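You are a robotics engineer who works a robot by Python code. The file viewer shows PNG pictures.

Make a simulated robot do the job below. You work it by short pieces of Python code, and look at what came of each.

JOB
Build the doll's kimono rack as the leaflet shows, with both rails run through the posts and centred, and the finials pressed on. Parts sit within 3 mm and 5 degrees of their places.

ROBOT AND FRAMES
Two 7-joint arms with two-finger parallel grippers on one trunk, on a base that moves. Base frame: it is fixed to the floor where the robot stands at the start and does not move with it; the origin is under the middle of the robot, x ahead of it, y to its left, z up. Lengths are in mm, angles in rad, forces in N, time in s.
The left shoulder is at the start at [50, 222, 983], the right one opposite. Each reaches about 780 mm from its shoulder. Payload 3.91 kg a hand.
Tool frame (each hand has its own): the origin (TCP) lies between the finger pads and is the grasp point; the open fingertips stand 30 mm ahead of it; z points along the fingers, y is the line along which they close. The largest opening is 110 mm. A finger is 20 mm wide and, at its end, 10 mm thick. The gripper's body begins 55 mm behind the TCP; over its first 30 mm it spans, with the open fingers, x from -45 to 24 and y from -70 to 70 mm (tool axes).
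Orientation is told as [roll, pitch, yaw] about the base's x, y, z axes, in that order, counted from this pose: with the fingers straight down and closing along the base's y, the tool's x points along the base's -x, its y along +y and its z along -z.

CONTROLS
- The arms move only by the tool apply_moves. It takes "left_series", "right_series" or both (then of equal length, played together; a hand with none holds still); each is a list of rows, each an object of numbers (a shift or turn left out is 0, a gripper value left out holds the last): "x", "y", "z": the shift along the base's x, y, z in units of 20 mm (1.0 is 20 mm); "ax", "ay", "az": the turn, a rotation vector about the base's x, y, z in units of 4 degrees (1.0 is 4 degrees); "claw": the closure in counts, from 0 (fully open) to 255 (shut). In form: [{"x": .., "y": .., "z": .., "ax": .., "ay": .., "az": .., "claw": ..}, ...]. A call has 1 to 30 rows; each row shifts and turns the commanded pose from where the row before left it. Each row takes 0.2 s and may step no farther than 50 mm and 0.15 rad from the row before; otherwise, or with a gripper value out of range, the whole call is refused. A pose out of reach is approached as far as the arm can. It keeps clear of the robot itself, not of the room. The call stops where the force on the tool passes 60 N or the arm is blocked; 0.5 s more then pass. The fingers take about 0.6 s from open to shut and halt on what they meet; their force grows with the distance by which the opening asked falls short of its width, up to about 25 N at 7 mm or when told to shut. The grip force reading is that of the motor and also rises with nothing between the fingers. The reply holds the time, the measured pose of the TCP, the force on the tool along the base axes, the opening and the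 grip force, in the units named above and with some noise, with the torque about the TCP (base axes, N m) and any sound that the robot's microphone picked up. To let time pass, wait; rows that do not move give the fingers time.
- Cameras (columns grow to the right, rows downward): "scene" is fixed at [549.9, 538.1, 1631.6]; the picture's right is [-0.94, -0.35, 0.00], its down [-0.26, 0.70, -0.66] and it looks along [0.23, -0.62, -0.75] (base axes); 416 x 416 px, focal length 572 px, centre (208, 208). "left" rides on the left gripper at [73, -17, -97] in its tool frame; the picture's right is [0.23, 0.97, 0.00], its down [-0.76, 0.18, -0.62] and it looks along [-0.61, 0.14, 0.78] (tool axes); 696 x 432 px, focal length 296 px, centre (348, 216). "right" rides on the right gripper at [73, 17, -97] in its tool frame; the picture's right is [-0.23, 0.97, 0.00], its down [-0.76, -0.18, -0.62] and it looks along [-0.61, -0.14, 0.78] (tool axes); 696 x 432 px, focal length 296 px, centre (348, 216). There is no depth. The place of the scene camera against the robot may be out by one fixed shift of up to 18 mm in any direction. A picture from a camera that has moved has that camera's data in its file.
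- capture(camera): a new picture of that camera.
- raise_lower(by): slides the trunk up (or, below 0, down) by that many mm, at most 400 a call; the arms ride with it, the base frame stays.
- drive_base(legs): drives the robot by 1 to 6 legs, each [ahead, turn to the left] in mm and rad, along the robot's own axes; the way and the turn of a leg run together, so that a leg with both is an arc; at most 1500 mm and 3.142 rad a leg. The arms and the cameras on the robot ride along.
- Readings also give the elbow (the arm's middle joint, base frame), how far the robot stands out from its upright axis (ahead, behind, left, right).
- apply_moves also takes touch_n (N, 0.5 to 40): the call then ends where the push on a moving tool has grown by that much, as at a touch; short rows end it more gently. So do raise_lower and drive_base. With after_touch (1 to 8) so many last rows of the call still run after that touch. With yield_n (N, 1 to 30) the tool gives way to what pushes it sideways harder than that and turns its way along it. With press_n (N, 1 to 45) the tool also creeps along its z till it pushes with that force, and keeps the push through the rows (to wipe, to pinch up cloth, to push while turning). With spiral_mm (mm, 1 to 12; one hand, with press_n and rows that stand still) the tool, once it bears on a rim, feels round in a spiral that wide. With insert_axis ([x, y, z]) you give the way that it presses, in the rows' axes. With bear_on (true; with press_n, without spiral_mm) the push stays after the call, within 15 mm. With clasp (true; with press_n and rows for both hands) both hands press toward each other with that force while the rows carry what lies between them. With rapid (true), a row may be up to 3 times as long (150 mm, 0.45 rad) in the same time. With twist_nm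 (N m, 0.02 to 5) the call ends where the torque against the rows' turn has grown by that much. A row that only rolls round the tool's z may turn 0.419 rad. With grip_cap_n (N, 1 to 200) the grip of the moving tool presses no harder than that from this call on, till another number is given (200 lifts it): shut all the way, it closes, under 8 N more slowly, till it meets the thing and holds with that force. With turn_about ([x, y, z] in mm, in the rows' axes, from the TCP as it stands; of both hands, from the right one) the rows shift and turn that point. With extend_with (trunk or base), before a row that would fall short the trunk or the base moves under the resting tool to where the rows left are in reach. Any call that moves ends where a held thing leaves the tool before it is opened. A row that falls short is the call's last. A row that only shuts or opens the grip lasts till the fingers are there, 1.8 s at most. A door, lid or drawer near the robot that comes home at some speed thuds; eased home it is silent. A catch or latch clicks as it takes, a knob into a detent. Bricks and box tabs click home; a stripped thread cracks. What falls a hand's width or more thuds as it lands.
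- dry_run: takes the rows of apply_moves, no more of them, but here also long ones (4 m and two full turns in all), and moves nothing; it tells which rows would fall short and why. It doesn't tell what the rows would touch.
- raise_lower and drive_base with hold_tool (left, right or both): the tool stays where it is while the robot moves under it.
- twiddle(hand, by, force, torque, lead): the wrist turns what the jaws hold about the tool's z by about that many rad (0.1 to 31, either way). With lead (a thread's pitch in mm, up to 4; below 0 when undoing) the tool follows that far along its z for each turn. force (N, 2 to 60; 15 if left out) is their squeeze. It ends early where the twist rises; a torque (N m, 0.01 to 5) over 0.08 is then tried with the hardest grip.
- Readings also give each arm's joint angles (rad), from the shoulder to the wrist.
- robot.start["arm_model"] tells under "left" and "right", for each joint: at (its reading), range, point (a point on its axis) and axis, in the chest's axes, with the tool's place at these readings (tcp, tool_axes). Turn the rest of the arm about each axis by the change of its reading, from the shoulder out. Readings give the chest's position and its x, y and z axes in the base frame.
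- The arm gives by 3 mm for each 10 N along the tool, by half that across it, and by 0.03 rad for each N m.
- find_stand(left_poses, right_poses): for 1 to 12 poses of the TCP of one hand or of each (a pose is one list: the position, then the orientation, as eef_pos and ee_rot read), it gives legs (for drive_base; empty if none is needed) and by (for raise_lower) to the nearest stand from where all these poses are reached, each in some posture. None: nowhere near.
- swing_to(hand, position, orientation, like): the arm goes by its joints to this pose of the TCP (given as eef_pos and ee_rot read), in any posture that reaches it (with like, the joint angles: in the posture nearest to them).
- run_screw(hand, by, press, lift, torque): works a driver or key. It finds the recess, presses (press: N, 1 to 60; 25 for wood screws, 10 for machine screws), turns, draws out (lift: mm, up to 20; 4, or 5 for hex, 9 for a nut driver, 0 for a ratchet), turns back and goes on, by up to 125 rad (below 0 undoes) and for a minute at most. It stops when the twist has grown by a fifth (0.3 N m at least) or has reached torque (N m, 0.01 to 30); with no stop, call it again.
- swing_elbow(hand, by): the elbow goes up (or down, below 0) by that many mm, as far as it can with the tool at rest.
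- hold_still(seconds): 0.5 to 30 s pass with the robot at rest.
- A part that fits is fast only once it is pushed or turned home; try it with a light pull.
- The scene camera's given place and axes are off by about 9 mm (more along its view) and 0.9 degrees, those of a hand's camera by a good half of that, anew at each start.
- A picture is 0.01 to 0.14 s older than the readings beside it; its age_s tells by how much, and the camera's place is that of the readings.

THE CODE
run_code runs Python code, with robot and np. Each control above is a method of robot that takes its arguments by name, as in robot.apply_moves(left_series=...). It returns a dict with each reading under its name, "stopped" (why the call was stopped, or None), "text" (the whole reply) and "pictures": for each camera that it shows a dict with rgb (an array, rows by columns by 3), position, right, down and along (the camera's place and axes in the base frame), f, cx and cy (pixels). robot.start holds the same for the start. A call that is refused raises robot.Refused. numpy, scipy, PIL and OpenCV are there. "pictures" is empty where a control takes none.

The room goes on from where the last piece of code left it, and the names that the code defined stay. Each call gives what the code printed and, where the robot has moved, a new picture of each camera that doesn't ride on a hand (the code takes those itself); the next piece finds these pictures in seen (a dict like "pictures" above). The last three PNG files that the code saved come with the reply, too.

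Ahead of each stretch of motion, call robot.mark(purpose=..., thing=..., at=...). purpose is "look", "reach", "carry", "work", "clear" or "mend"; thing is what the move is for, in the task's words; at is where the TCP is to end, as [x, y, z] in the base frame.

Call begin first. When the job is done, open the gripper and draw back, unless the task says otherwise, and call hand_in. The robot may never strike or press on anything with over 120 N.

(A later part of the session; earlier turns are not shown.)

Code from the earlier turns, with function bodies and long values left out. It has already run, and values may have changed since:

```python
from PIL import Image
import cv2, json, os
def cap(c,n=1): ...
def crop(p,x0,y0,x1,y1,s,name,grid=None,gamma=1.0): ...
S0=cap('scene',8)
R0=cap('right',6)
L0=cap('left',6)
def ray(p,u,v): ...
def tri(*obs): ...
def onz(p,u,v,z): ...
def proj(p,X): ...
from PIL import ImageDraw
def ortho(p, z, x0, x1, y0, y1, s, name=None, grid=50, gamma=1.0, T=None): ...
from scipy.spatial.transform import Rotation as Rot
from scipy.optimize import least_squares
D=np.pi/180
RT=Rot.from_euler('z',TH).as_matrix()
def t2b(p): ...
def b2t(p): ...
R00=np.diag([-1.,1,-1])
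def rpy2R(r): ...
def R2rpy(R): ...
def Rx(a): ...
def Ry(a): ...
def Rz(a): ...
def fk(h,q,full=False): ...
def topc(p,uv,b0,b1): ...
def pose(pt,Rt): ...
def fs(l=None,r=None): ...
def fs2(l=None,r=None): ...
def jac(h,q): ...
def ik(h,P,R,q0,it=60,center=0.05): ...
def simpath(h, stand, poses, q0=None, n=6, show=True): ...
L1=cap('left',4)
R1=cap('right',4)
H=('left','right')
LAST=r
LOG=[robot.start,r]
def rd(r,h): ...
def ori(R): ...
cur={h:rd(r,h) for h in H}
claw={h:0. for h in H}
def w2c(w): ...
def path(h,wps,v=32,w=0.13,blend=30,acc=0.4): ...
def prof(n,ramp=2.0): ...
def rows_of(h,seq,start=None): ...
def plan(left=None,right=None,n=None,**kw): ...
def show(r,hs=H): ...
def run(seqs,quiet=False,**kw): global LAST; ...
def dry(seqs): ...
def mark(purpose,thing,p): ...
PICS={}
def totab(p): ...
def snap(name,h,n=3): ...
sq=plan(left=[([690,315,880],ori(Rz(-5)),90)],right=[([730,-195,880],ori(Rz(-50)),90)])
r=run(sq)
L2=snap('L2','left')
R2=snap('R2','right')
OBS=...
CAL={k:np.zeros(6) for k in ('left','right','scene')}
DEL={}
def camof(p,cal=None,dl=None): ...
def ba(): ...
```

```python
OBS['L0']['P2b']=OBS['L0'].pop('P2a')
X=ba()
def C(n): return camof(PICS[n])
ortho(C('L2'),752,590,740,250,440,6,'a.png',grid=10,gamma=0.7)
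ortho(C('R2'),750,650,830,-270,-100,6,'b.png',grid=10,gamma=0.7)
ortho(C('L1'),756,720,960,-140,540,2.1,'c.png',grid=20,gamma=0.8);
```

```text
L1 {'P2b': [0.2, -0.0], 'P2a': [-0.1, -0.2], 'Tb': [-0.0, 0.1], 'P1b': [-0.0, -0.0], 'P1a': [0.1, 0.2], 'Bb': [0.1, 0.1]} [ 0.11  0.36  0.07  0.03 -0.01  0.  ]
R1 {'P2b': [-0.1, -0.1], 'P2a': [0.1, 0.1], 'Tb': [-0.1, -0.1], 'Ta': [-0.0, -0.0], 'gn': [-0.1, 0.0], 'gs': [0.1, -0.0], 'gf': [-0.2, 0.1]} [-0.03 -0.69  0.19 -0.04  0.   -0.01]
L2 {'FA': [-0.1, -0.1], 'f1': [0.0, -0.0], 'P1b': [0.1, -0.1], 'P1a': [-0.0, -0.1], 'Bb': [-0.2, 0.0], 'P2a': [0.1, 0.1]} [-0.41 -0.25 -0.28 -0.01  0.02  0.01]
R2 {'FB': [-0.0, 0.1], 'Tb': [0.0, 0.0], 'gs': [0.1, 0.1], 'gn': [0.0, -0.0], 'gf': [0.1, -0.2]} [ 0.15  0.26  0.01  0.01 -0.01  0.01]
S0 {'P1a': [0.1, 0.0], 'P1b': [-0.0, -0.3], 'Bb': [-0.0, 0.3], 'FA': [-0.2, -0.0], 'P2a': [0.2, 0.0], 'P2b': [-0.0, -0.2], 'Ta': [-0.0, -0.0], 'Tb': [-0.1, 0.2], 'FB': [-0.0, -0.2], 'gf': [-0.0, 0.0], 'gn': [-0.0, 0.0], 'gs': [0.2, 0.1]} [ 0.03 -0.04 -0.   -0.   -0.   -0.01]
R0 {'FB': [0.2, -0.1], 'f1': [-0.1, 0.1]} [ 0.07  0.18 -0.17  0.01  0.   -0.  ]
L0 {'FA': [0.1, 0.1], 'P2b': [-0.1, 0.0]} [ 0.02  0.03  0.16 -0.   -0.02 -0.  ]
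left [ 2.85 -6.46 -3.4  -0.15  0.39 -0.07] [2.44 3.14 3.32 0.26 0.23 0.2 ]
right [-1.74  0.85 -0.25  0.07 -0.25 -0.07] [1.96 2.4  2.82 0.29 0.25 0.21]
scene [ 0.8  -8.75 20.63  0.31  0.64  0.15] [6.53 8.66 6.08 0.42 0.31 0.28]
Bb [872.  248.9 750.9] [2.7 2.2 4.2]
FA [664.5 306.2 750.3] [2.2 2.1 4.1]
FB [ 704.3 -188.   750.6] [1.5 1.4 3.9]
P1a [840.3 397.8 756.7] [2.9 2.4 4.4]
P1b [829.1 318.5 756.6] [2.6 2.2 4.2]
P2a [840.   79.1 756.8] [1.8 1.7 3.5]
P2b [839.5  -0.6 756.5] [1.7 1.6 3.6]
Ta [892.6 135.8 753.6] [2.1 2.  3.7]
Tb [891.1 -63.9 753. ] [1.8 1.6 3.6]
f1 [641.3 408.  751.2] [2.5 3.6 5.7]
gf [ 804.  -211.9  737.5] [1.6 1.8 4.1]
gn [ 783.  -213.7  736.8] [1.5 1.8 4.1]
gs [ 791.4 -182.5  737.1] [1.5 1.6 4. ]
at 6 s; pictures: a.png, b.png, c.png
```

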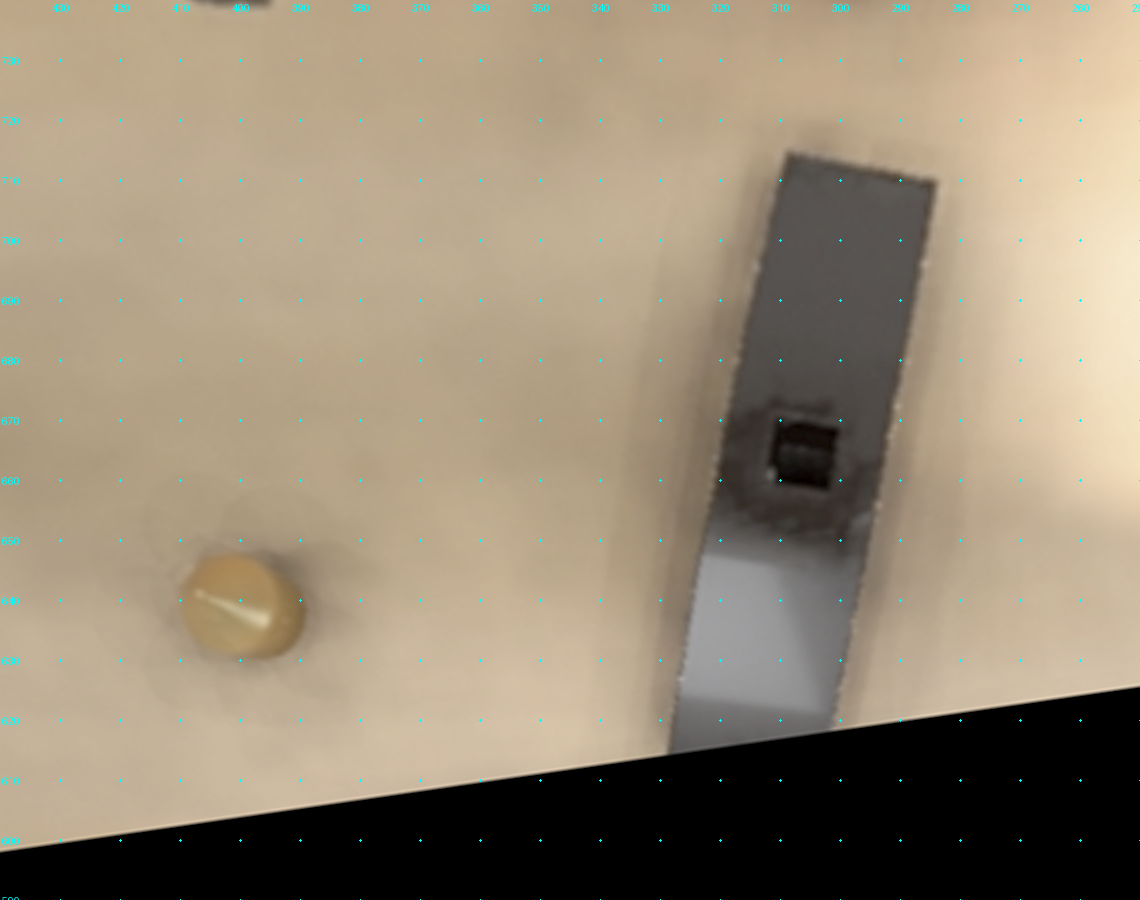

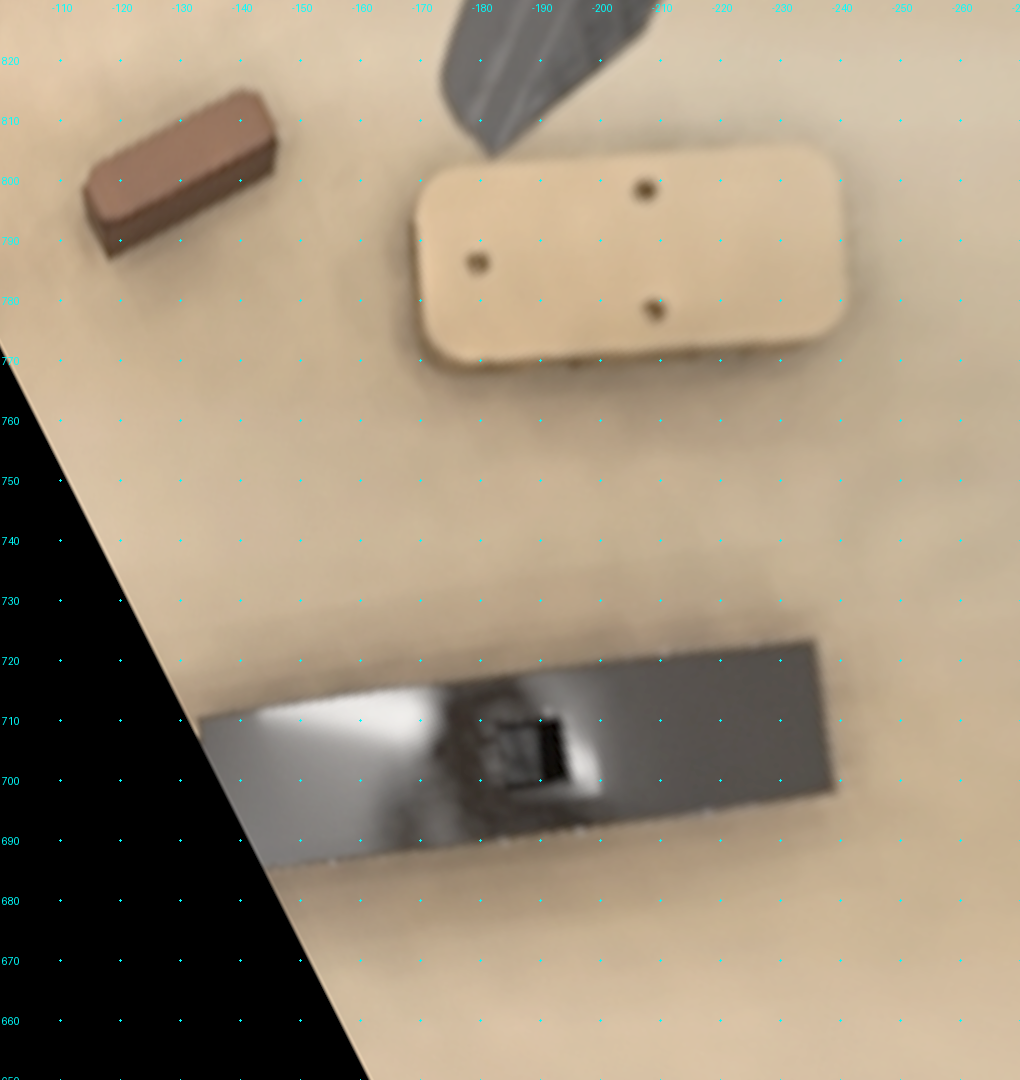

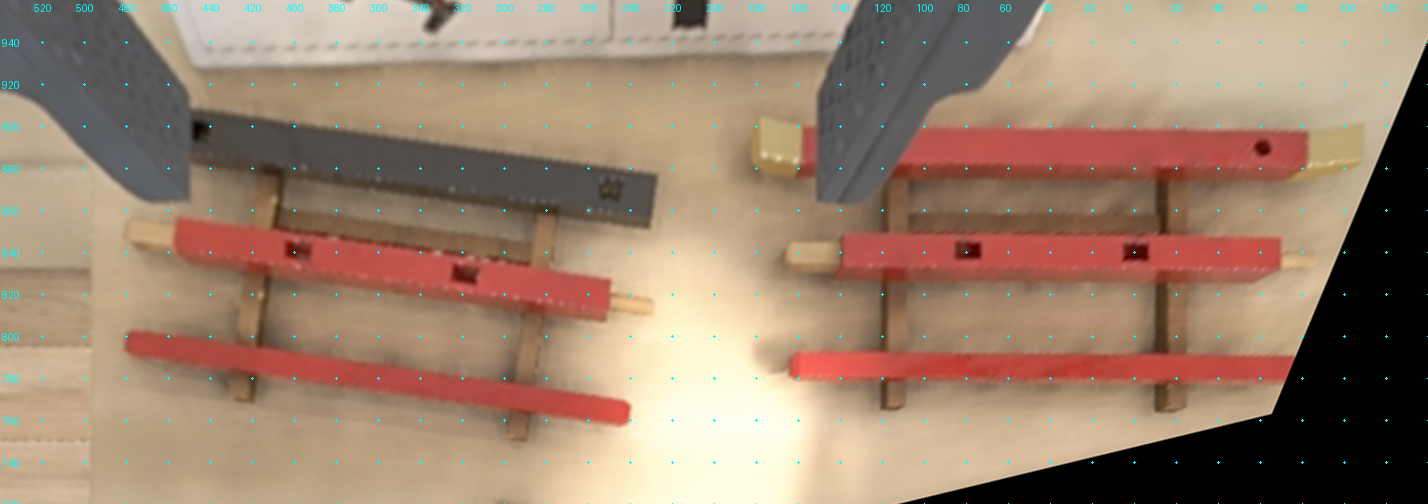

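```python
sq=plan(left=[([664.5,306.2,803],ori(Rz(-11)),56)],right=[([704.3,-188,803],ori(Rz(-82.7)),56)])
mark('reach','the two feet',[664.5,306.2,803])
r=run(sq)
L3=snap('L3','left');R3=snap('R3','right')
for p in (L3,R3):
    P_,R_=p['tcp'];print(R_.T@(p['position']-P_))
crop(L3,0,0,696,432,2,'a.png',gamma=.8);crop(R3,0,0,696,432,2,'b.png',gamma=.8)
```

```text
t 8.2 stopped: None
 l p [663.4 307.  803.6] dp [-1.1  0.8  0.6] dR [ 0.1  -0.08  0.03] F [-0.2 -0.4 -0.2] M [-0.01 -0.   -0.02] w 55.8 f 0.0 q [ 1.71  0.98 -1.66  2.42 -1.5   1.53 -1.9 ] el [ 607.  590. 1002.]
 r p [ 703.5 -187.7  802.7] dp [-0.8  0.3 -0.3] dR [-0.01  0.06  0.11] F [ 0.3 -0.5  0.7] M [ 0.    0.04 -0.03] w 56.6 f 0.0 q [ 1.88  1.4  -1.85  2.22 -1.52  1.56 -0.89] el [ 491. -381.  994.]
 chest z 980.2 ["left joints allow a turn about the tool's z of: [1.047, -4.887]", "right joints allow a turn about the tool's z of: [3.84, -2.094]"]
[ 73.202 -18.093 -97.71 ]
[ 73.474  18.077 -97.218]
at 8 s; pictures: scene, a.png, b.png
```

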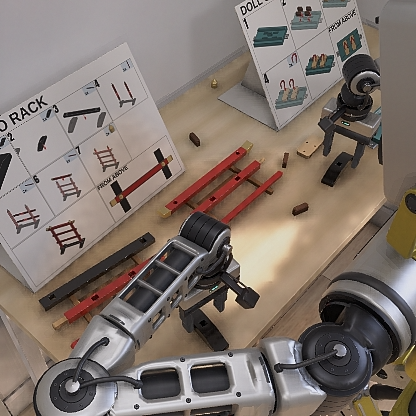

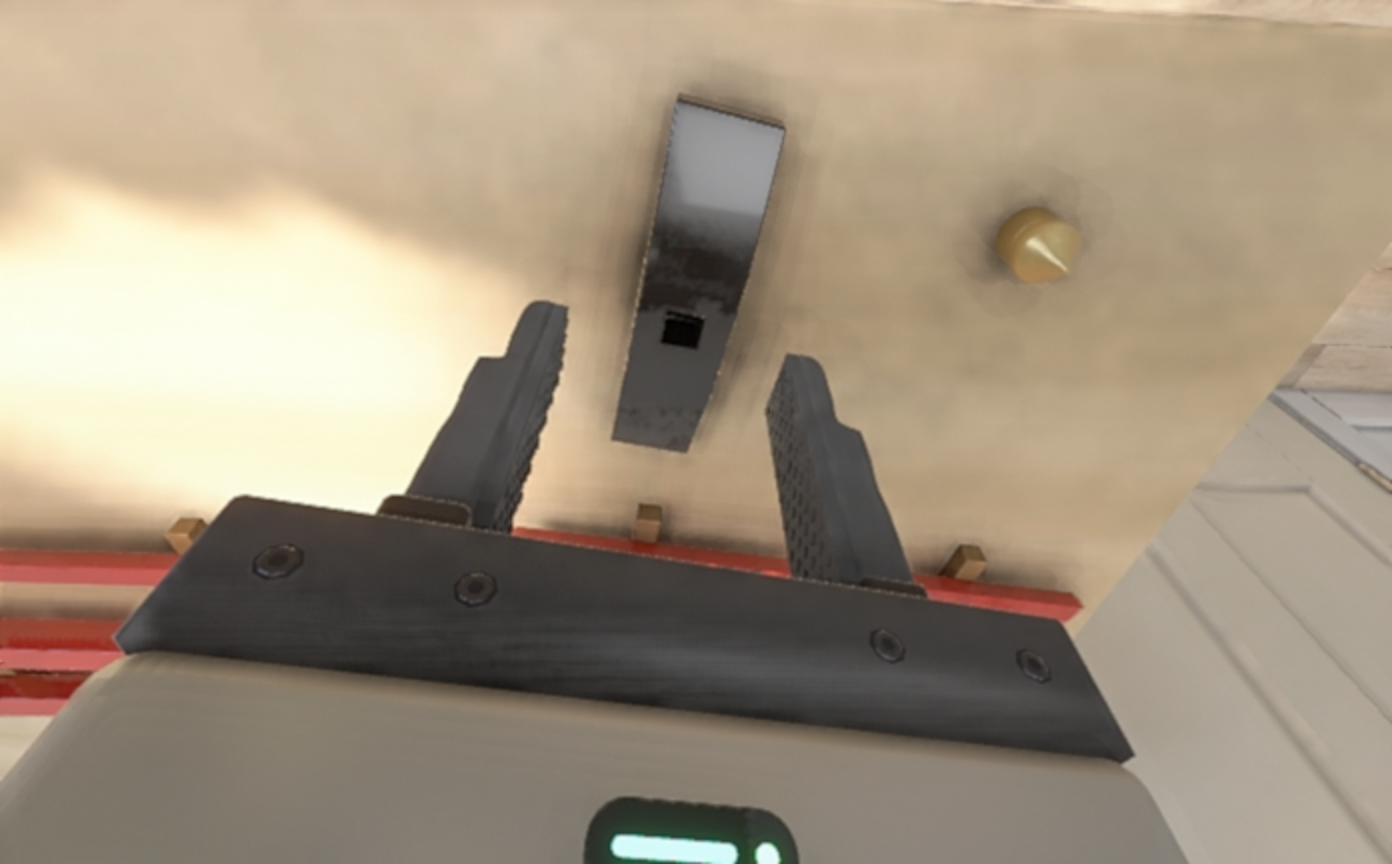

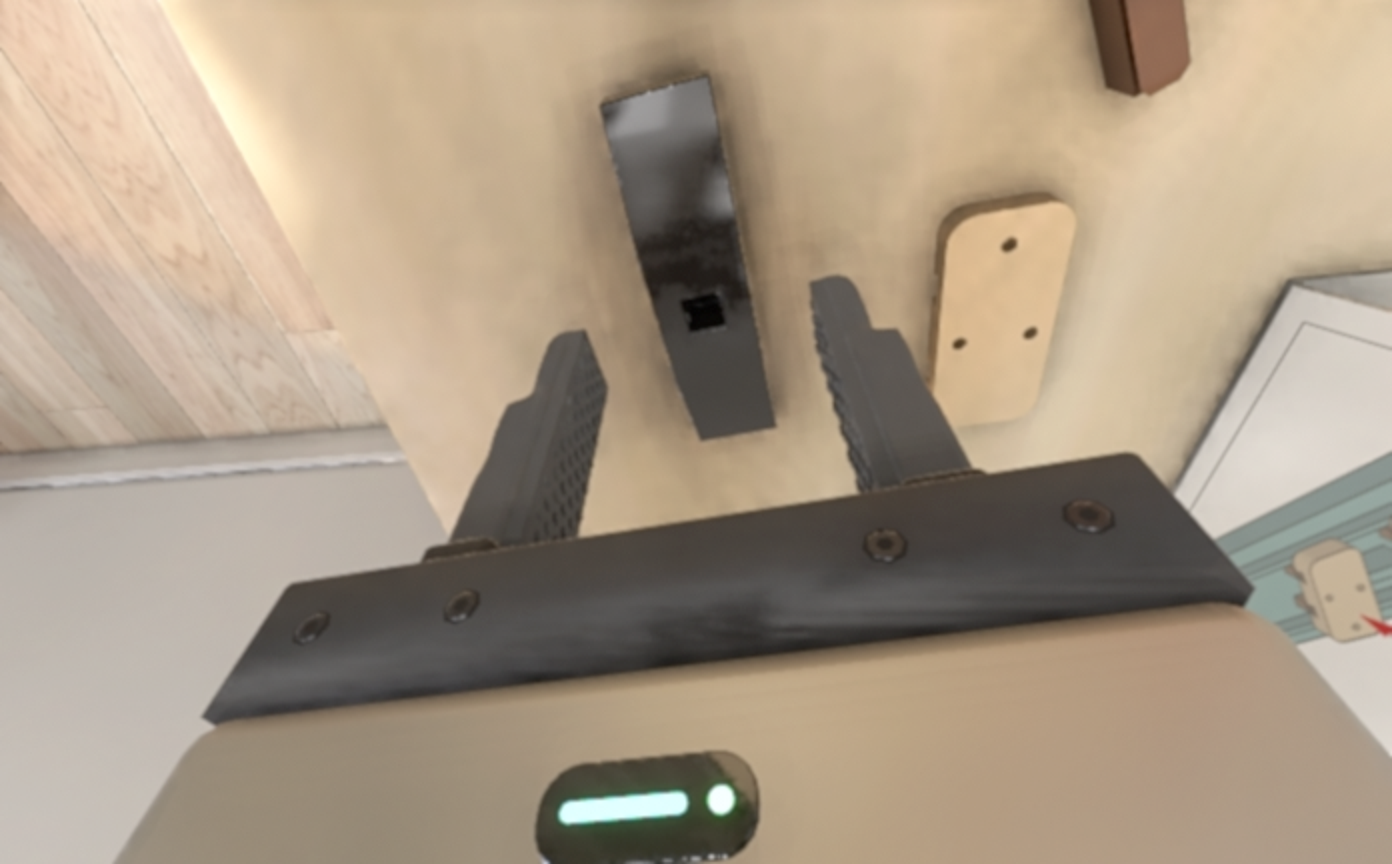

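```python
def patches(items,name,half=22,s=9,cols=3,gamma=.7,grid=10):
    ims=[]
    for it in items:
        p,u,v=it[:3];u=int(round(u));v=int(round(v))
        a=p['rgb'];a=(255*(a/255.)**gamma).astype(np.uint8)
        im=Image.fromarray(a).crop((u-half,v-half,u+half,v+half)).resize((2*half*s,2*half*s),Image.BICUBIC);d=ImageDraw.Draw(im)
        x0,y0=u-half,v-half
        for x in range(-(-x0//grid)*grid,x0+2*half,grid):
            Xx=(x+.5-x0)*s;d.text((Xx-8,0),str(x),fill=(0,255,255))
            for y in range(-(-y0//grid)*grid,y0+2*half,grid):
                Y=(y+.5-y0)*s;d.ellipse([Xx-1,Y-1,Xx+1,Y+1],fill=(0,255,255))
        for y in range(-(-y0//grid)*grid,y0+2*half,grid): d.text((0,(y+.5-y0)*s-5),str(y),fill=(0,255,255))
        d.text((30,2*half*s-12),p.get('name',''),fill=(255,255,0))
        if len(it)>3:
            for q in it[3]:
                Xx=(q[0]+.5-x0)*s;Y=(q[1]+.5-y0)*s;d.ellipse([Xx-3,Y-3,Xx+3,Y+3],outline=(0,255,0))
        ims.append(im)
    w=2*half*s+4;rows=-(-len(ims)//cols);o=Image.new('RGB',(w*cols,w*rows))
    for i,im in enumerate(ims): o.paste(im,(w*(i%cols),w*(i//cols)))
    o.save(name)
MOUNT={}
for h,sg in (('left',-1),('right',1)):
    ps=[p for p in PICS.values() if p['h']==h]
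    Cs=Rot.from_matrix([p['tcp'][1].T@np.stack([p['right'],p['down'],p['along']],1) for p in ps])
    MOUNT[h]=(np.mean([p['tcp'][1].T@(p['position']-p['tcp'][0]) for p in ps],0),Cs.mean().as_matrix())
    print(h,MOUNT[h],((Cs*Cs.mean().inv()).as_rotvec()/D).round(2))
def toolcam(p,cal=None):
    h=p['h'];cal=CAL[h] if cal is None else cal;t,Cm=MOUNT[h]
    pos=t+Cm@cal[:3];Cc=Cm@Rot.from_rotvec(cal[3:]*D).as_matrix()
    q=dict(p);q.update(position=pos,right=Cc[:,0],down=Cc[:,1],along=Cc[:,2]);return q
for nm,ns in (('a.png',('L0','L2','L3')),('b.png',('R0','R2','R3'))):
    it=[]
    for sg in (-1,1):
        for n in ns:
            p=PICS[n];c=toolcam(p);pts=proj(c,[[10,sg*p['w']/2,30],[-10,sg*p['w']/2,30]]);it.append((p,*pts.mean(0),pts))
    patches(it,nm,half=28,s=8)
```

```text
left (array([ 73.418, -17.943, -97.676]), array([[ 0.228, -0.761, -0.607],
       [ 0.974,  0.178,  0.142],
       [ 0.   , -0.624,  0.782]])) [[ 0.05 -0.07 -0.08]
 [-0.04  0.1   0.05]
 [-0.05  0.04  0.09]
 [ 0.04 -0.07 -0.06]]
right (array([ 73.827,  17.025, -97.023]), array([[-0.227, -0.761, -0.607],
       [ 0.974, -0.178, -0.142],
       [-0.   , -0.623,  0.782]])) [[-0.05 -0.03 -0.1 ]
 [-0.09  0.07 -0.06]
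 [ 0.08 -0.05  0.18]
 [ 0.07  0.01 -0.01]]
at 8 s; pictures: a.png, b.png
```

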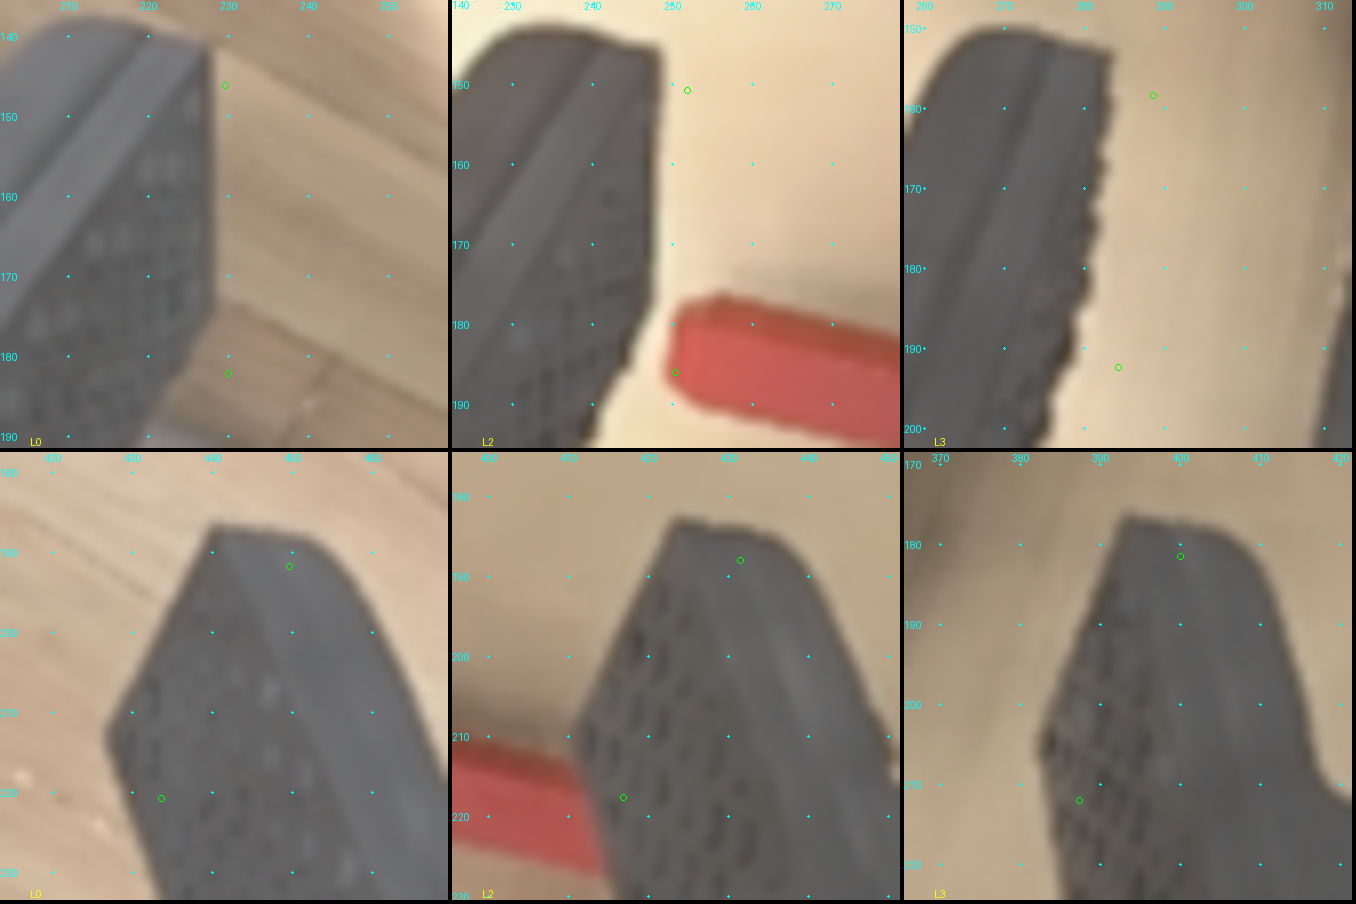

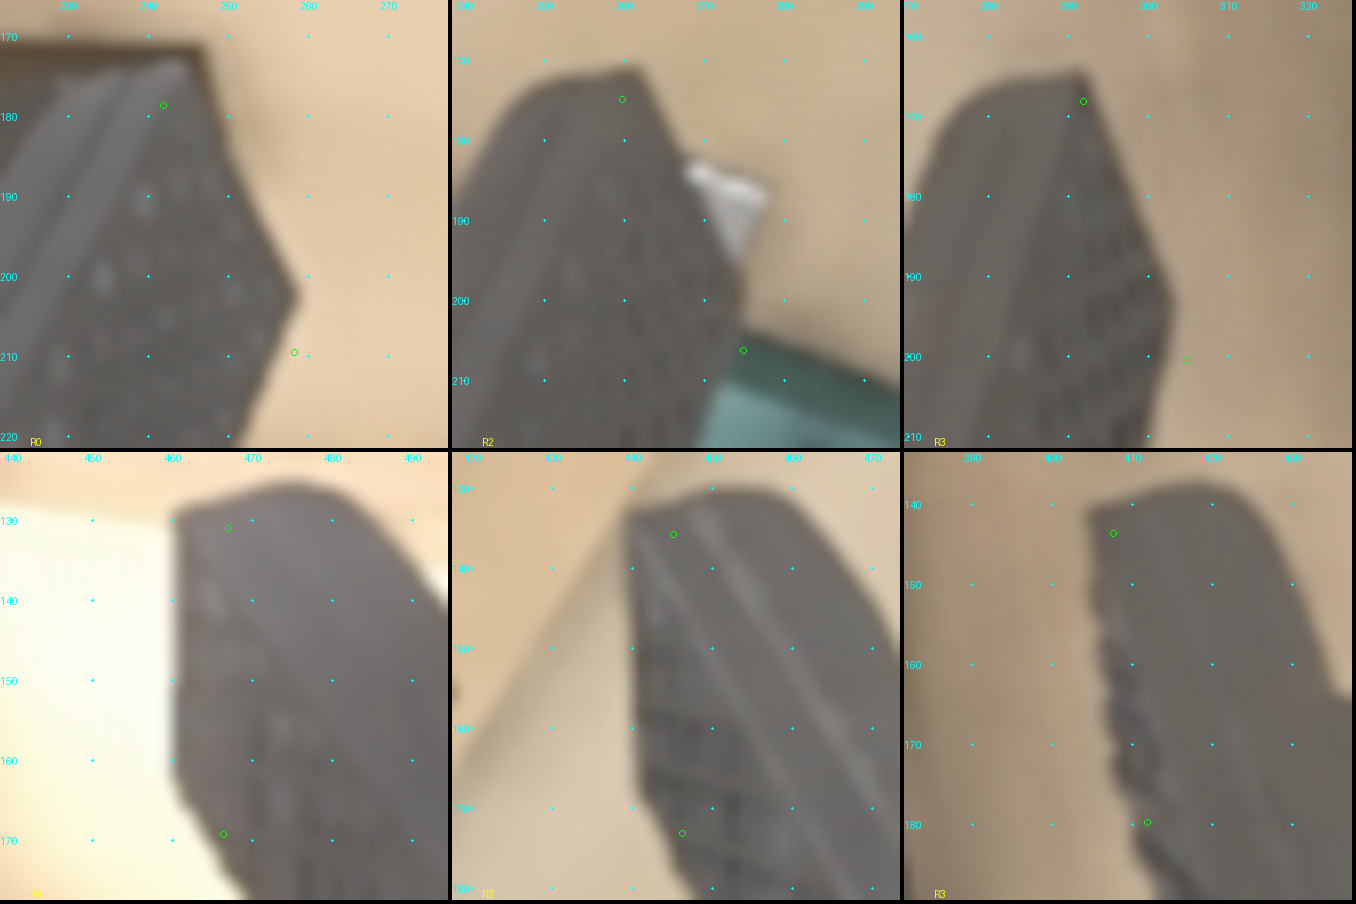

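```python
crop(PICS['L3'],280,35,410,235,6,'a.png',grid=10,gamma=.55)
crop(PICS['R3'],280,25,410,230,6,'b.png',grid=10,gamma=.55)
it=[(PICS['L3'],525,128),(PICS['L2'],476,63),(PICS['R3'],497,168),(PICS['R3'],504,122),(PICS['L2'],335,79),(PICS['L2'],317,140),(PICS['R2'],324,81),(PICS['R2'],308,141),(PICS['L1'],365,43)]
patches(it,'c.png',half=24,s=9,gamma=.6)
```

```text
at 8 s; pictures: a.png, b.png, c.png
```

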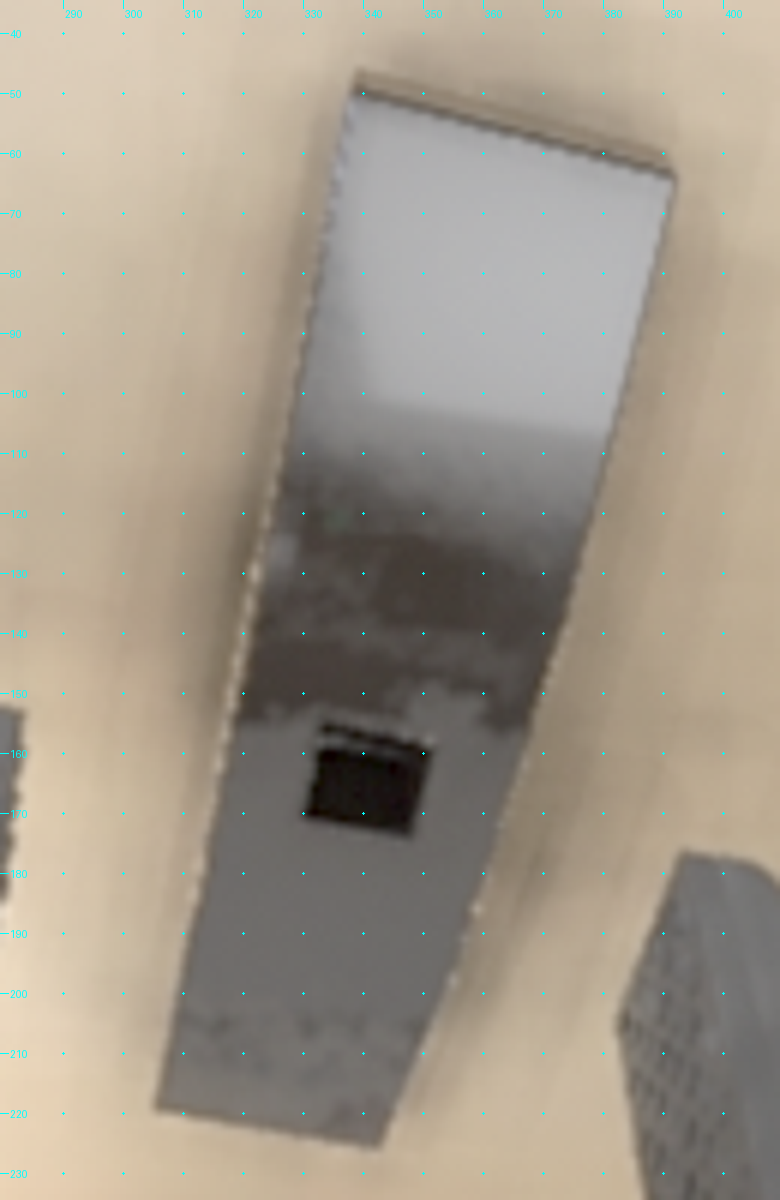

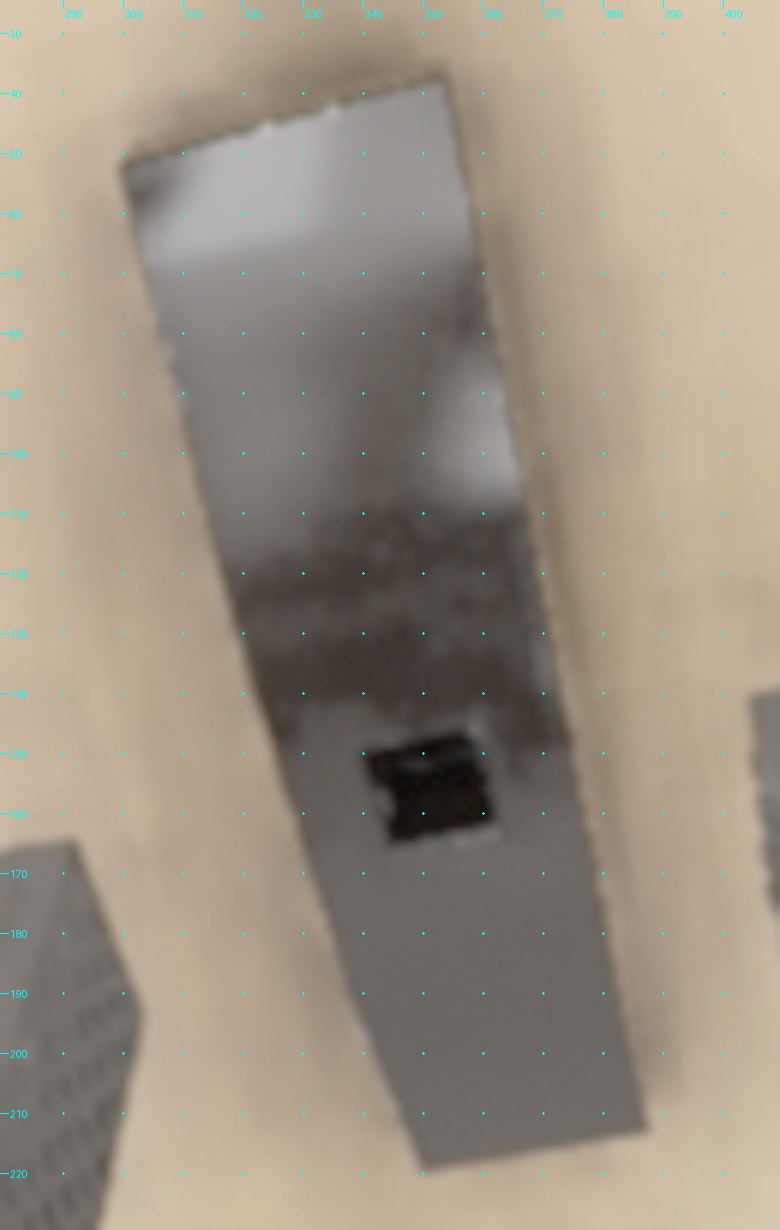

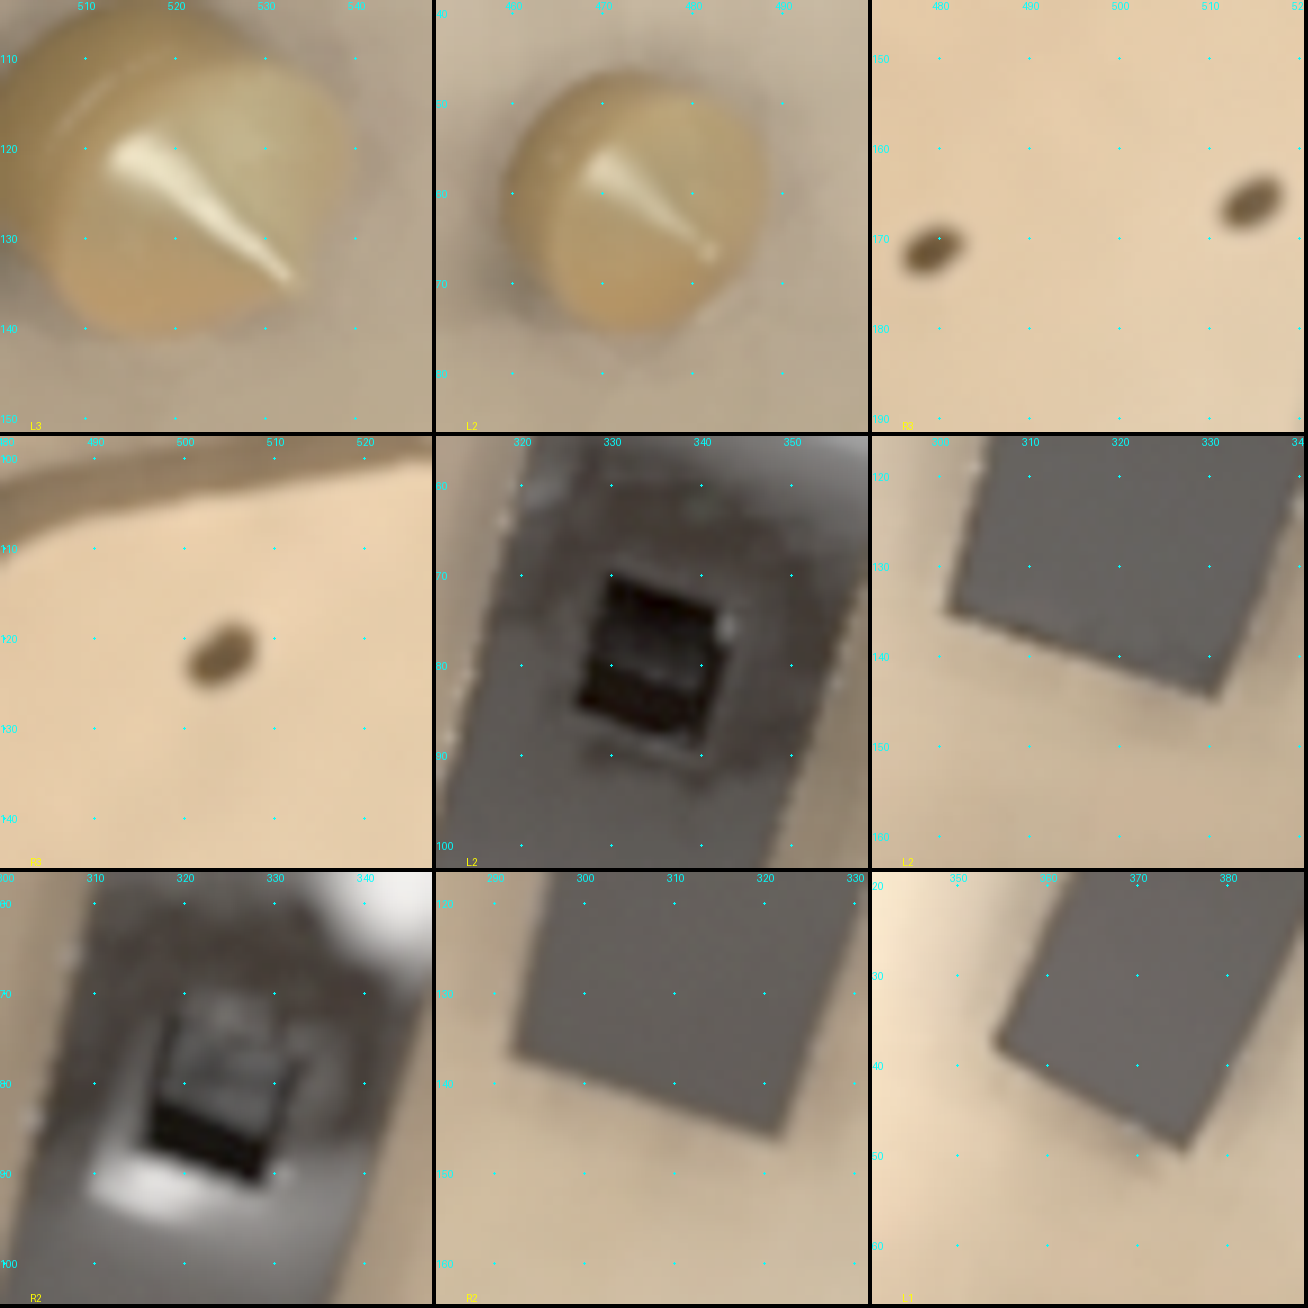

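```python
lib=r'''
from scipy.ndimage import map_coordinates, gaussian_filter
import scipy.sparse as sp, scipy.sparse.linalg as spl
def rv2R(v): return cv2.Rodrigues(np.asarray(v,float)*D)[0]
PAR={};PRI={};BLK={}
def par(n,v,sd,force=False):
    if n in PAR and not force: return
    v=np.atleast_1d(np.array(v,float));PAR[n]=v.copy();PRI[n]=(v.copy(),np.broadcast_to(np.array(sd,float),v.shape).copy())
class Tr:
    def __init__(s,d): s.d=d;s.used=set()
    def __getitem__(s,k): s.used.add(k);return s.d[k]
def orth(M):
    a,_,b=np.linalg.svd(M);return a@b
def reg(p):
    h=p['h'];Cw=orth(np.stack([p['right'],p['down'],p['along']],1));p['C']=Cw
    if h!='scene':
        t,Cm=MOUNT[h];R2_=Cw@Cm.T;R=orth(R2_+p['tcp'][1]);p['T0']=((p['position']-R@t+p['tcp'][0])/2,R)
        par('d_'+p['name'],np.zeros(6),[.45]*3+[.05]*3)
def toolpose(P,n):
    p=PICS[n];d=P['d_'+n];return p['T0'][0]+d[:3],rv2R(d[3:])@p['T0'][1]
def camtool(P,h):
    c=P['c_'+h];t,Cm=MOUNT[h];return t+c[:3],rv2R(c[3:])@Cm
def campose(P,n):
    p=PICS[n];h=p['h']
    if h=='scene':
        c=P['c_scene'];return p['position']+c[:3],rv2R(c[3:])@p['C']
    t,Cm=camtool(P,h);o,R=toolpose(P,n);return o+R@t,R@Cm
def pj(cam,p,X):
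    Y=(np.asarray(X,float)-cam[0])@cam[1];return np.stack([p['cx']-.5+p['f']*Y[...,0]/Y[...,2],p['cy']-.5+p['f']*Y[...,1]/Y[...,2]],-1)
def C(n,tool=False):
    p=PICS[n];o,M=camtool(PAR,p['h']) if tool else campose(PAR,n);q=dict(p);q.update(position=o,right=M[:,0],down=M[:,1],along=M[:,2]);return q
def solve(free=None,blocks=None,it=6,c=2.0,verbose=False):
    names=[k for k in PAR if (free is None or k in free)];off={};N=0
    bl={k:BLK[k] for k in (BLK if blocks is None else blocks)}
    for k in names: off[k]=N;N+=len(PAR[k])
    for _ in range(it):
        A=np.zeros((N,N));g=np.zeros(N);rep={}
        for bn,f in bl.items():
            t=Tr(PAR);r0=np.ravel(f(t));us=[k for k in t.used if k in off]
            if not us or not len(r0): continue
            w=1/(1+(r0/c)**2);J=[];ix=[]
            for k in us:
                for i in range(len(PAR[k])):
                    if PRI[k][1][i]<1e-5: continue
                    PAR[k][i]+=1e-3;J.append((np.ravel(f(PAR))-r0)/1e-3);PAR[k][i]-=1e-3;ix.append(off[k]+i)
            if not ix: continue
            J=np.array(J).T;A[np.ix_(ix,ix)]+=J.T@(w[:,None]*J);g[ix]+=J.T@(w*r0);rep[bn]=r0
        for k in names:
            m,s=PRI[k];s=np.maximum(s,1e-6);i=np.arange(off[k],off[k]+len(m));A[i,i]+=1/s**2;g[i]+=(PAR[k]-m)/s**2
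        dx=-np.linalg.solve(A,g)
        for k in names: PAR[k]+=dx[off[k]:off[k]+len(PAR[k])]
        if np.abs(dx).max()<0.01: break
    sd=np.sqrt(np.diag(np.linalg.inv(A)))
    for k in names: SD[k]=sd[off[k]:off[k]+len(PAR[k])]
    if verbose:
        for bn,r0 in rep.items(): print(bn,len(r0),'rms %.2f max %.1f'%(np.sqrt((r0**2).mean()),np.abs(r0).max()),end=' | ')
        print()
SD={}
def pp(*ks):
    for k in ks: print(k,PAR[k].round(2),'+-',SD.get(k,np.zeros(1)).round(2))
def ptobs(n,tag,fX,uv,sd=0.5,tool=False):
    uv=np.array(uv,float);p=PICS[n]
    BLK[n+':'+tag]=lambda P:(pj(camtool(P,p['h']) if tool else campose(P,n),p,fX(P))-uv)/sd
def snap(name,h,n=3):
    p=totab(cap(h,n));p['h']=h;p['name']=name
    if h!='scene': p['tcp']=rd(LAST,h);p['cmd']=cur[h];p['w']=LAST[h+'_gripper_width'];p['q']=LAST[h+'_joint angles'];p['chest']=LAST['chest position']
    PICS[name]=p;reg(p);return p
'''
exec(lib)
for h,sg in (('left',-1),('right',1)):
    MOUNT[h]=(np.array([73.4,sg*17.2,-97.2]),MOUNT[h][1]);par('c_'+h,np.zeros(6),[3,3,4,.35,.35,.35])
par('c_scene',np.zeros(6),[12,12,12,.6,.6,.6])
for p in PICS.values(): reg(p)
OBS['L3']=dict(f1=(533,134.8));OBS['L2']['f1']=(482.3,66.8)
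OBS['R3']=dict(gs=(504.2,122),gn=(479.2,171.3),gf=(514.7,166))
for k,v in X.items(): par(k,v,100)
for n,o in OBS.items():
    for k,uv in o.items():
        if k not in('FA','FB'): ptobs(n,k,lambda P,k=k:P[k],uv)
par('foot',[55,13.5,750,738,5.3],[10,3,20,20,2])   # half length, half width, top z, end z, hole half
par('footA',[664.5,306.2,-11],20);par('footB',[704.3,-188,-82.7],20)
def fpts(P,k,which):
    L,W,zt,ze,hh=P['foot'];u,v,a=P[k];tab={'c':(0,0,zt)}
    for sx,nx in((-1,'n'),(1,'f')):
        for sy,ny in((-1,'r'),(1,'l')): tab[nx+ny]=(sx*L,sy*W,ze);tab['h'+nx+ny]=(sx*hh,sy*hh,zt)
    return np.array([tab[w] for w in which])@Rz(a).T+[u,v,0]
def fo(n,k,**o): ptobs(n,k,lambda P:fpts(P,k,list(o)),list(o.values()))
fo('L3','footA',nr=(337.8,49.7),nl=(392.5,63.5),fr=(305,219.6),fl=(343.2,226),hnr=(333,154.3),hnl=(352,158.2),hfr=(330,171),hfl=(348.3,174.3))
fo('L2','footA',fr=(300.4,135.2),fl=(330.8,145),hnr=(329.5,69.5),hfr=(325.7,85),hfl=(340,89.3))
fo('L1','footA',fr=(353.6,37.8),fl=(375.4,49.8));fo('S0','footA',c=(203,322.6));fo('L0','footA',c=(243,262))
fo('R3','footB',nr=(299.3,51.7),nl=(353.8,36.2),fr=(350,220.3),fl=(387.7,213.3),hnr=(339.7,150.3),hfr=(344.4,165.3),hfl=(362.5,161.7))
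fo('R2','footB',fr=(291.6,137),fl=(322,146.4),hfr=(315,87),hfl=(329,91.7));fo('S0','footB',c=(338.7,163.3));fo('R0','footB',c=(207,185))
par('tip',[9.5,0,30],[1,.7,3])
TIP={'L0':(110,[(228.3,141.2),(228.5,174.5),(440,186.5),(426.7,213)]),'L2':(90,[(248.7,145.4),(247.7,177),(423,182.6),(410.3,209.7)]),'L3':(56,[(283.7,152.7),(280.7,184),(393,176.2),(382,205)]),
'R0':(110,[(244.3,172.8),(258.8,202.3),(460,128.8),(460,162.5)]),'R2':(90,[(262,170.8),(275.3,199.5),(438.8,132.8),(440.8,167)]),'R3':(56,[(292,164),(303.5,193),(404,140.5),(407.5,173)])}
for n,(w,uv) in TIP.items():
    ptobs(n,'tip',lambda P,w=w:np.array([[sx*P['tip'][0],sy*(w/2+P['tip'][1]),P['tip'][2]] for sy in(-1,1) for sx in(1,-1)]),uv,tool=True)
BOD={'s1':([24,50,-62],[(278,561),(1033,665)],[(311,627),(1088,516)]),'s2':([24,27,-62],[(475,588),(887,645)],[(461,606),(885,545)]),'k1':([24,60,-55],[(240,496),(1060,619)],[(290,584),(1134,453)]),'k2':([24,60,-75],[(116,638),(1134,756)],[(203,717),(1253,588)])}
for k,(x0,l,rr) in BOD.items():
    par(k,x0,30)
    for n,uv in(('L0',l),('R0',rr)): ptobs(n,k,lambda P,k=k:np.array([P[k]*[1,-1,1],P[k]]),np.array(uv)/2-.25,sd=0.8 if k[0]=='s' else 1.5,tool=True)
solve(it=8,c=50);solve(verbose=True)
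pp('c_left','c_right','c_scene','tip','foot','footA','footB','s1','s2','k1','k2','f1','P1a','P1b','P2a','P2b','Ta','Tb','Bb','gs')
pp(*[k for k in PAR if k.startswith('d_')])
```

```text
L1:P2b 2 rms 0.31 max 0.3 | L1:P2a 2 rms 0.50 max 0.5 | L1:Tb 2 rms 0.24 max 0.3 | L1:P1b 2 rms 0.02 max 0.0 | L1:P1a 2 rms 0.40 max 0.4 | L1:Bb 2 rms 0.20 max 0.2 | R1:P2b 2 rms 0.12 max 0.2 | R1:P2a 2 rms 0.51 max 0.6 | R1:Tb 2 rms 0.30 max 0.4 | R1:Ta 2 rms 0.01 max 0.0 | R1:gn 2 rms 0.27 max 0.4 | R1:gs 2 rms 0.05 max 0.1 | R1:gf 2 rms 0.33 max 0.4 | L2:f1 2 rms 0.25 max 0.3 | L2:P1b 2 rms 0.22 max 0.2 | L2:P1a 2 rms 0.23 max 0.2 | L2:Bb 2 rms 0.34 max 0.5 | L2:P2a 2 rms 0.19 max 0.3 | R2:Tb 2 rms 0.12 max 0.2 | R2:gs 2 rms 0.17 max 0.2 | R2:gn 2 rms 0.11 max 0.1 | R2:gf 2 rms 0.48 max 0.7 | S0:P1a 2 rms 0.14 max 0.2 | S0:P1b 2 rms 0.44 max 0.6 | S0:Bb 2 rms 0.48 max 0.7 | S0:P2a 2 rms 0.40 max 0.5 | S0:P2b 2 rms 0.12 max 0.1 | S0:Ta 2 rms 0.03 max 0.0 | S0:Tb 2 rms 0.37 max 0.5 | S0:gf 2 rms 0.08 max 0.1 | S0:gn 2 rms 0.21 max 0.3 | S0:gs 2 rms 0.27 max 0.4 | R0:f1 2 rms 0.09 max 0.1 | L0:P2b 2 rms 0.31 max 0.4 | L3:f1 2 rms 0.15 max 0.2 | R3:gs 2 rms 0.19 max 0.3 | R3:gn 2 rms 0.12 max 0.2 | R3:gf 2 rms 0.12 max 0.2 | L3:footA 16 rms 0.66 max 1.4 | L2:footA 10 rms 0.63 max 1.3 | L1:footA 4 rms 0.56 max 0.9 | S0:footA 2 rms 0.33 max 0.5 | L0:footA 2 rms 0.36 max 0.4 | R3:footB 14 rms 0.78 max 2.0 | R2:footB 8 rms 0.36 max 0.5 | S0:footB 2 rms 0.31 max 0.4 | R0:footB 2 rms 0.36 max 0.4 | L0:tip 8 rms 0.62 max 1.0 | L2:tip 8 rms 0.69 max 1.7 | L3:tip 8 rms 0.77 max 1.6 | R0:tip 8 rms 1.01 max 2.6 | R2:tip 8 rms 0.71 max 1.2 | R3:tip 8 rms 0.61 max 1.0 | L0:s1 4 rms 0.14 max 0.3 | R0:s1 4 rms 0.20 max 0.3 | L0:s2 4 rms 0.13 max 0.2 | R0:s2 4 rms 0.12 max 0.2 | L0:k1 4 rms 0.50 max 0.7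 | R0:k1 4 rms 0.37 max 0.6 | L0:k2 4 rms 0.23 max 0.3 | R0:k2 4 rms 0.22 max 0.3 | 
c_left [ 9.31  2.98 -3.25 -0.23 -0.06 -0.41] +- [0.42 0.22 2.01 0.07 0.1  0.06]
c_right [ 2.76 -0.62 -4.54  0.26 -0.23 -0.04] +- [0.43 0.23 2.01 0.07 0.1  0.07]
c_scene [  9.13 -12.37  -4.34  -0.57   0.07  -0.36] +- [5.41 3.4  6.32 0.24 0.34 0.14]
tip [ 9.45  0.75 34.2 ] +- [0.08 0.17 2.01]
foot [ 54.79  13.7  753.84 742.54   5.34] +- [0.22 0.11 2.11 2.15 0.07]
footA [663.02 308.26 -10.81] +- [0.47 0.31 0.16]
footB [ 704.82 -187.62  -82.34] +- [0.34 0.45 0.16]
s1 [ 22.77  45.93 -59.23] +- [0.54 0.44 2.03]
s2 [ 22.72  25.25 -59.21] +- [0.58 0.27 2.04]
k1 [ 22.18  54.76 -50.76] +- [0.85 0.77 2.13]
k2 [ 22.08  54.94 -69.32] +- [0.73 0.67 2.04]
f1 [639.06 408.46 757.33] +- [0.66 0.97 2.49]
P1a [839.14 400.51 759.96] +- [1.25 0.73 2.53]
P1b [828.09 320.96 760.02] +- [1.24 0.53 2.57]
P2a [839.57  80.87 760.48] +- [0.62 0.48 2.15]
P2b [839.19   0.96 759.99] +- [0.63 0.52 2.23]
Ta [892.19 137.86 757.2 ] +- [0.84 0.79 2.43]
Tb [890.98 -62.05 757.19] +- [0.7  0.47 2.2 ]
Bb [871.31 251.26 754.36] +- [1.5  0.64 2.67]
gs [ 791.39 -180.99  742.22] +- [0.62 0.65 2.41]
d_L0 [ 0.09  0.1   0.14  0.   -0.02  0.01] +- [0.43 0.42 0.43 0.05 0.05 0.05]
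d_R0 [-0.09  0.13 -0.07  0.01  0.01  0.01] +- [0.41 0.42 0.41 0.05 0.05 0.05]
d_L1 [ 0.11  0.41  0.15  0.03 -0.01 -0.01] +- [0.37 0.35 0.39 0.05 0.05 0.05]
d_R1 [ 0.31 -0.08  0.2  -0.01 -0.01 -0.  ] +- [0.37 0.36 0.42 0.05 0.05 0.05]
d_L2 [-0.55 -0.07 -0.39  0.    0.02 -0.  ] +- [0.3  0.29 0.37 0.05 0.05 0.05]
d_R2 [-0.49 -0.12 -0.09 -0.    0.02 -0.  ] +- [0.31 0.32 0.39 0.05 0.05 0.05]
d_L3 [ 0.19 -0.57  0.01 -0.01 -0.   -0.  ] +- [0.34 0.3  0.35 0.05 0.05 0.05]
d_R3 [ 0.42  0.22  0.04  0.01 -0.    0.  ] +- [0.34 0.33 0.35 0.05 0.05 0.05]
at 8 s; pictures: none, as the robot has not moved
```

```python
PRI['tip']=(np.array([9.5,0,30]),np.array([1,.7,.1]))
for h in H: PRI['c_'+h]=(np.zeros(6),np.array([6,4,7,.35,.35,.35]))
solve()
pp('c_left','c_right','c_scene','tip','foot','footA','footB','k1','f1','P1a','P1b','P2a','P2b','Ta','Tb','Bb','gs')
# table height: foot B's lower edge in R0, leaflet plate corner, table corner
print(tri((C('S0'),217,98),(C('R1'),299.5,223.3),(C('R2'),610,244.5)))
print(tri((C('S0'),277,131),(C('R1'),248.5,110),(C('R2'),0,0))[0:0],tri((C('S0'),277,131),(C('R1'),248.5,110),(C('R3'),645,139)))
for z in (724,728,732): print(z,onz(C('L3'),339,46,z),fpts(PAR,'footA',['nr']).round(1), onz(C('R0'),171,170.3,z),fpts(PAR,'footB',['fr']).round(1))
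```

```text
c_left [ 9.51  2.94 -7.64 -0.23 -0.09 -0.41] +- [0.43 0.22 0.53 0.07 0.1  0.06]
c_right [ 2.95 -0.6  -8.93  0.26 -0.26 -0.04] +- [0.43 0.24 0.52 0.07 0.1  0.07]
c_scene [  8.62 -12.11  -1.2   -0.61   0.01  -0.37] +- [5.4  3.38 6.14 0.24 0.34 0.14]
tip [ 9.47  0.82 30.  ] +- [0.08 0.18 0.1 ]
foot [ 54.8   13.7  758.26 746.98   5.34] +- [0.22 0.11 0.86 0.94 0.07]
footA [662.92 308.27 -10.81] +- [0.47 0.31 0.16]
footB [ 704.81 -187.54  -82.34] +- [0.34 0.45 0.16]
k1 [ 22.25  54.85 -55.08] +- [0.85 0.77 0.82]
f1 [638.92 408.4  761.87] +- [0.66 0.97 1.6 ]
P1a [838.97 400.48 764.54] +- [1.25 0.73 1.58]
P1b [827.96 320.96 764.54] +- [1.24 0.53 1.67]
P2a [839.49  80.89 764.97] +- [0.62 0.48 0.95]
P2b [839.11   1.   764.49] +- [0.63 0.52 1.11]
Ta [892.09 137.88 761.72] +- [0.84 0.79 1.47]
Tb [890.89 -61.98 761.72] +- [0.7  0.47 1.08]
Bb [871.18 251.28 758.9 ] +- [1.5  0.64 1.82]
gs [ 791.36 -180.89  746.72] +- [0.62 0.65 1.46]
(array([1072. , -203.4,  740.1]), [1.3, 1.1, 0.2])
() (array([ 882.6, -204.4,  738.6]), [0.8, 1.5, 0.7])
724 [608.7 305.2 724. ] [[606.5 305.1 747. ]] [ 710.7 -253.8  724. ] [[ 698.5 -243.7  747. ]]
728 [608.1 305.2 728. ] [[606.5 305.1 747. ]] [ 708.  -251.4  728. ] [[ 698.5 -243.7  747. ]]
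732 [607.4 305.3 732. ] [[606.5 305.1 747. ]] [ 705.3 -249.   732. ] [[ 698.5 -243.7  747. ]]
at 8 s; pictures: none, as the robot has not moved
```

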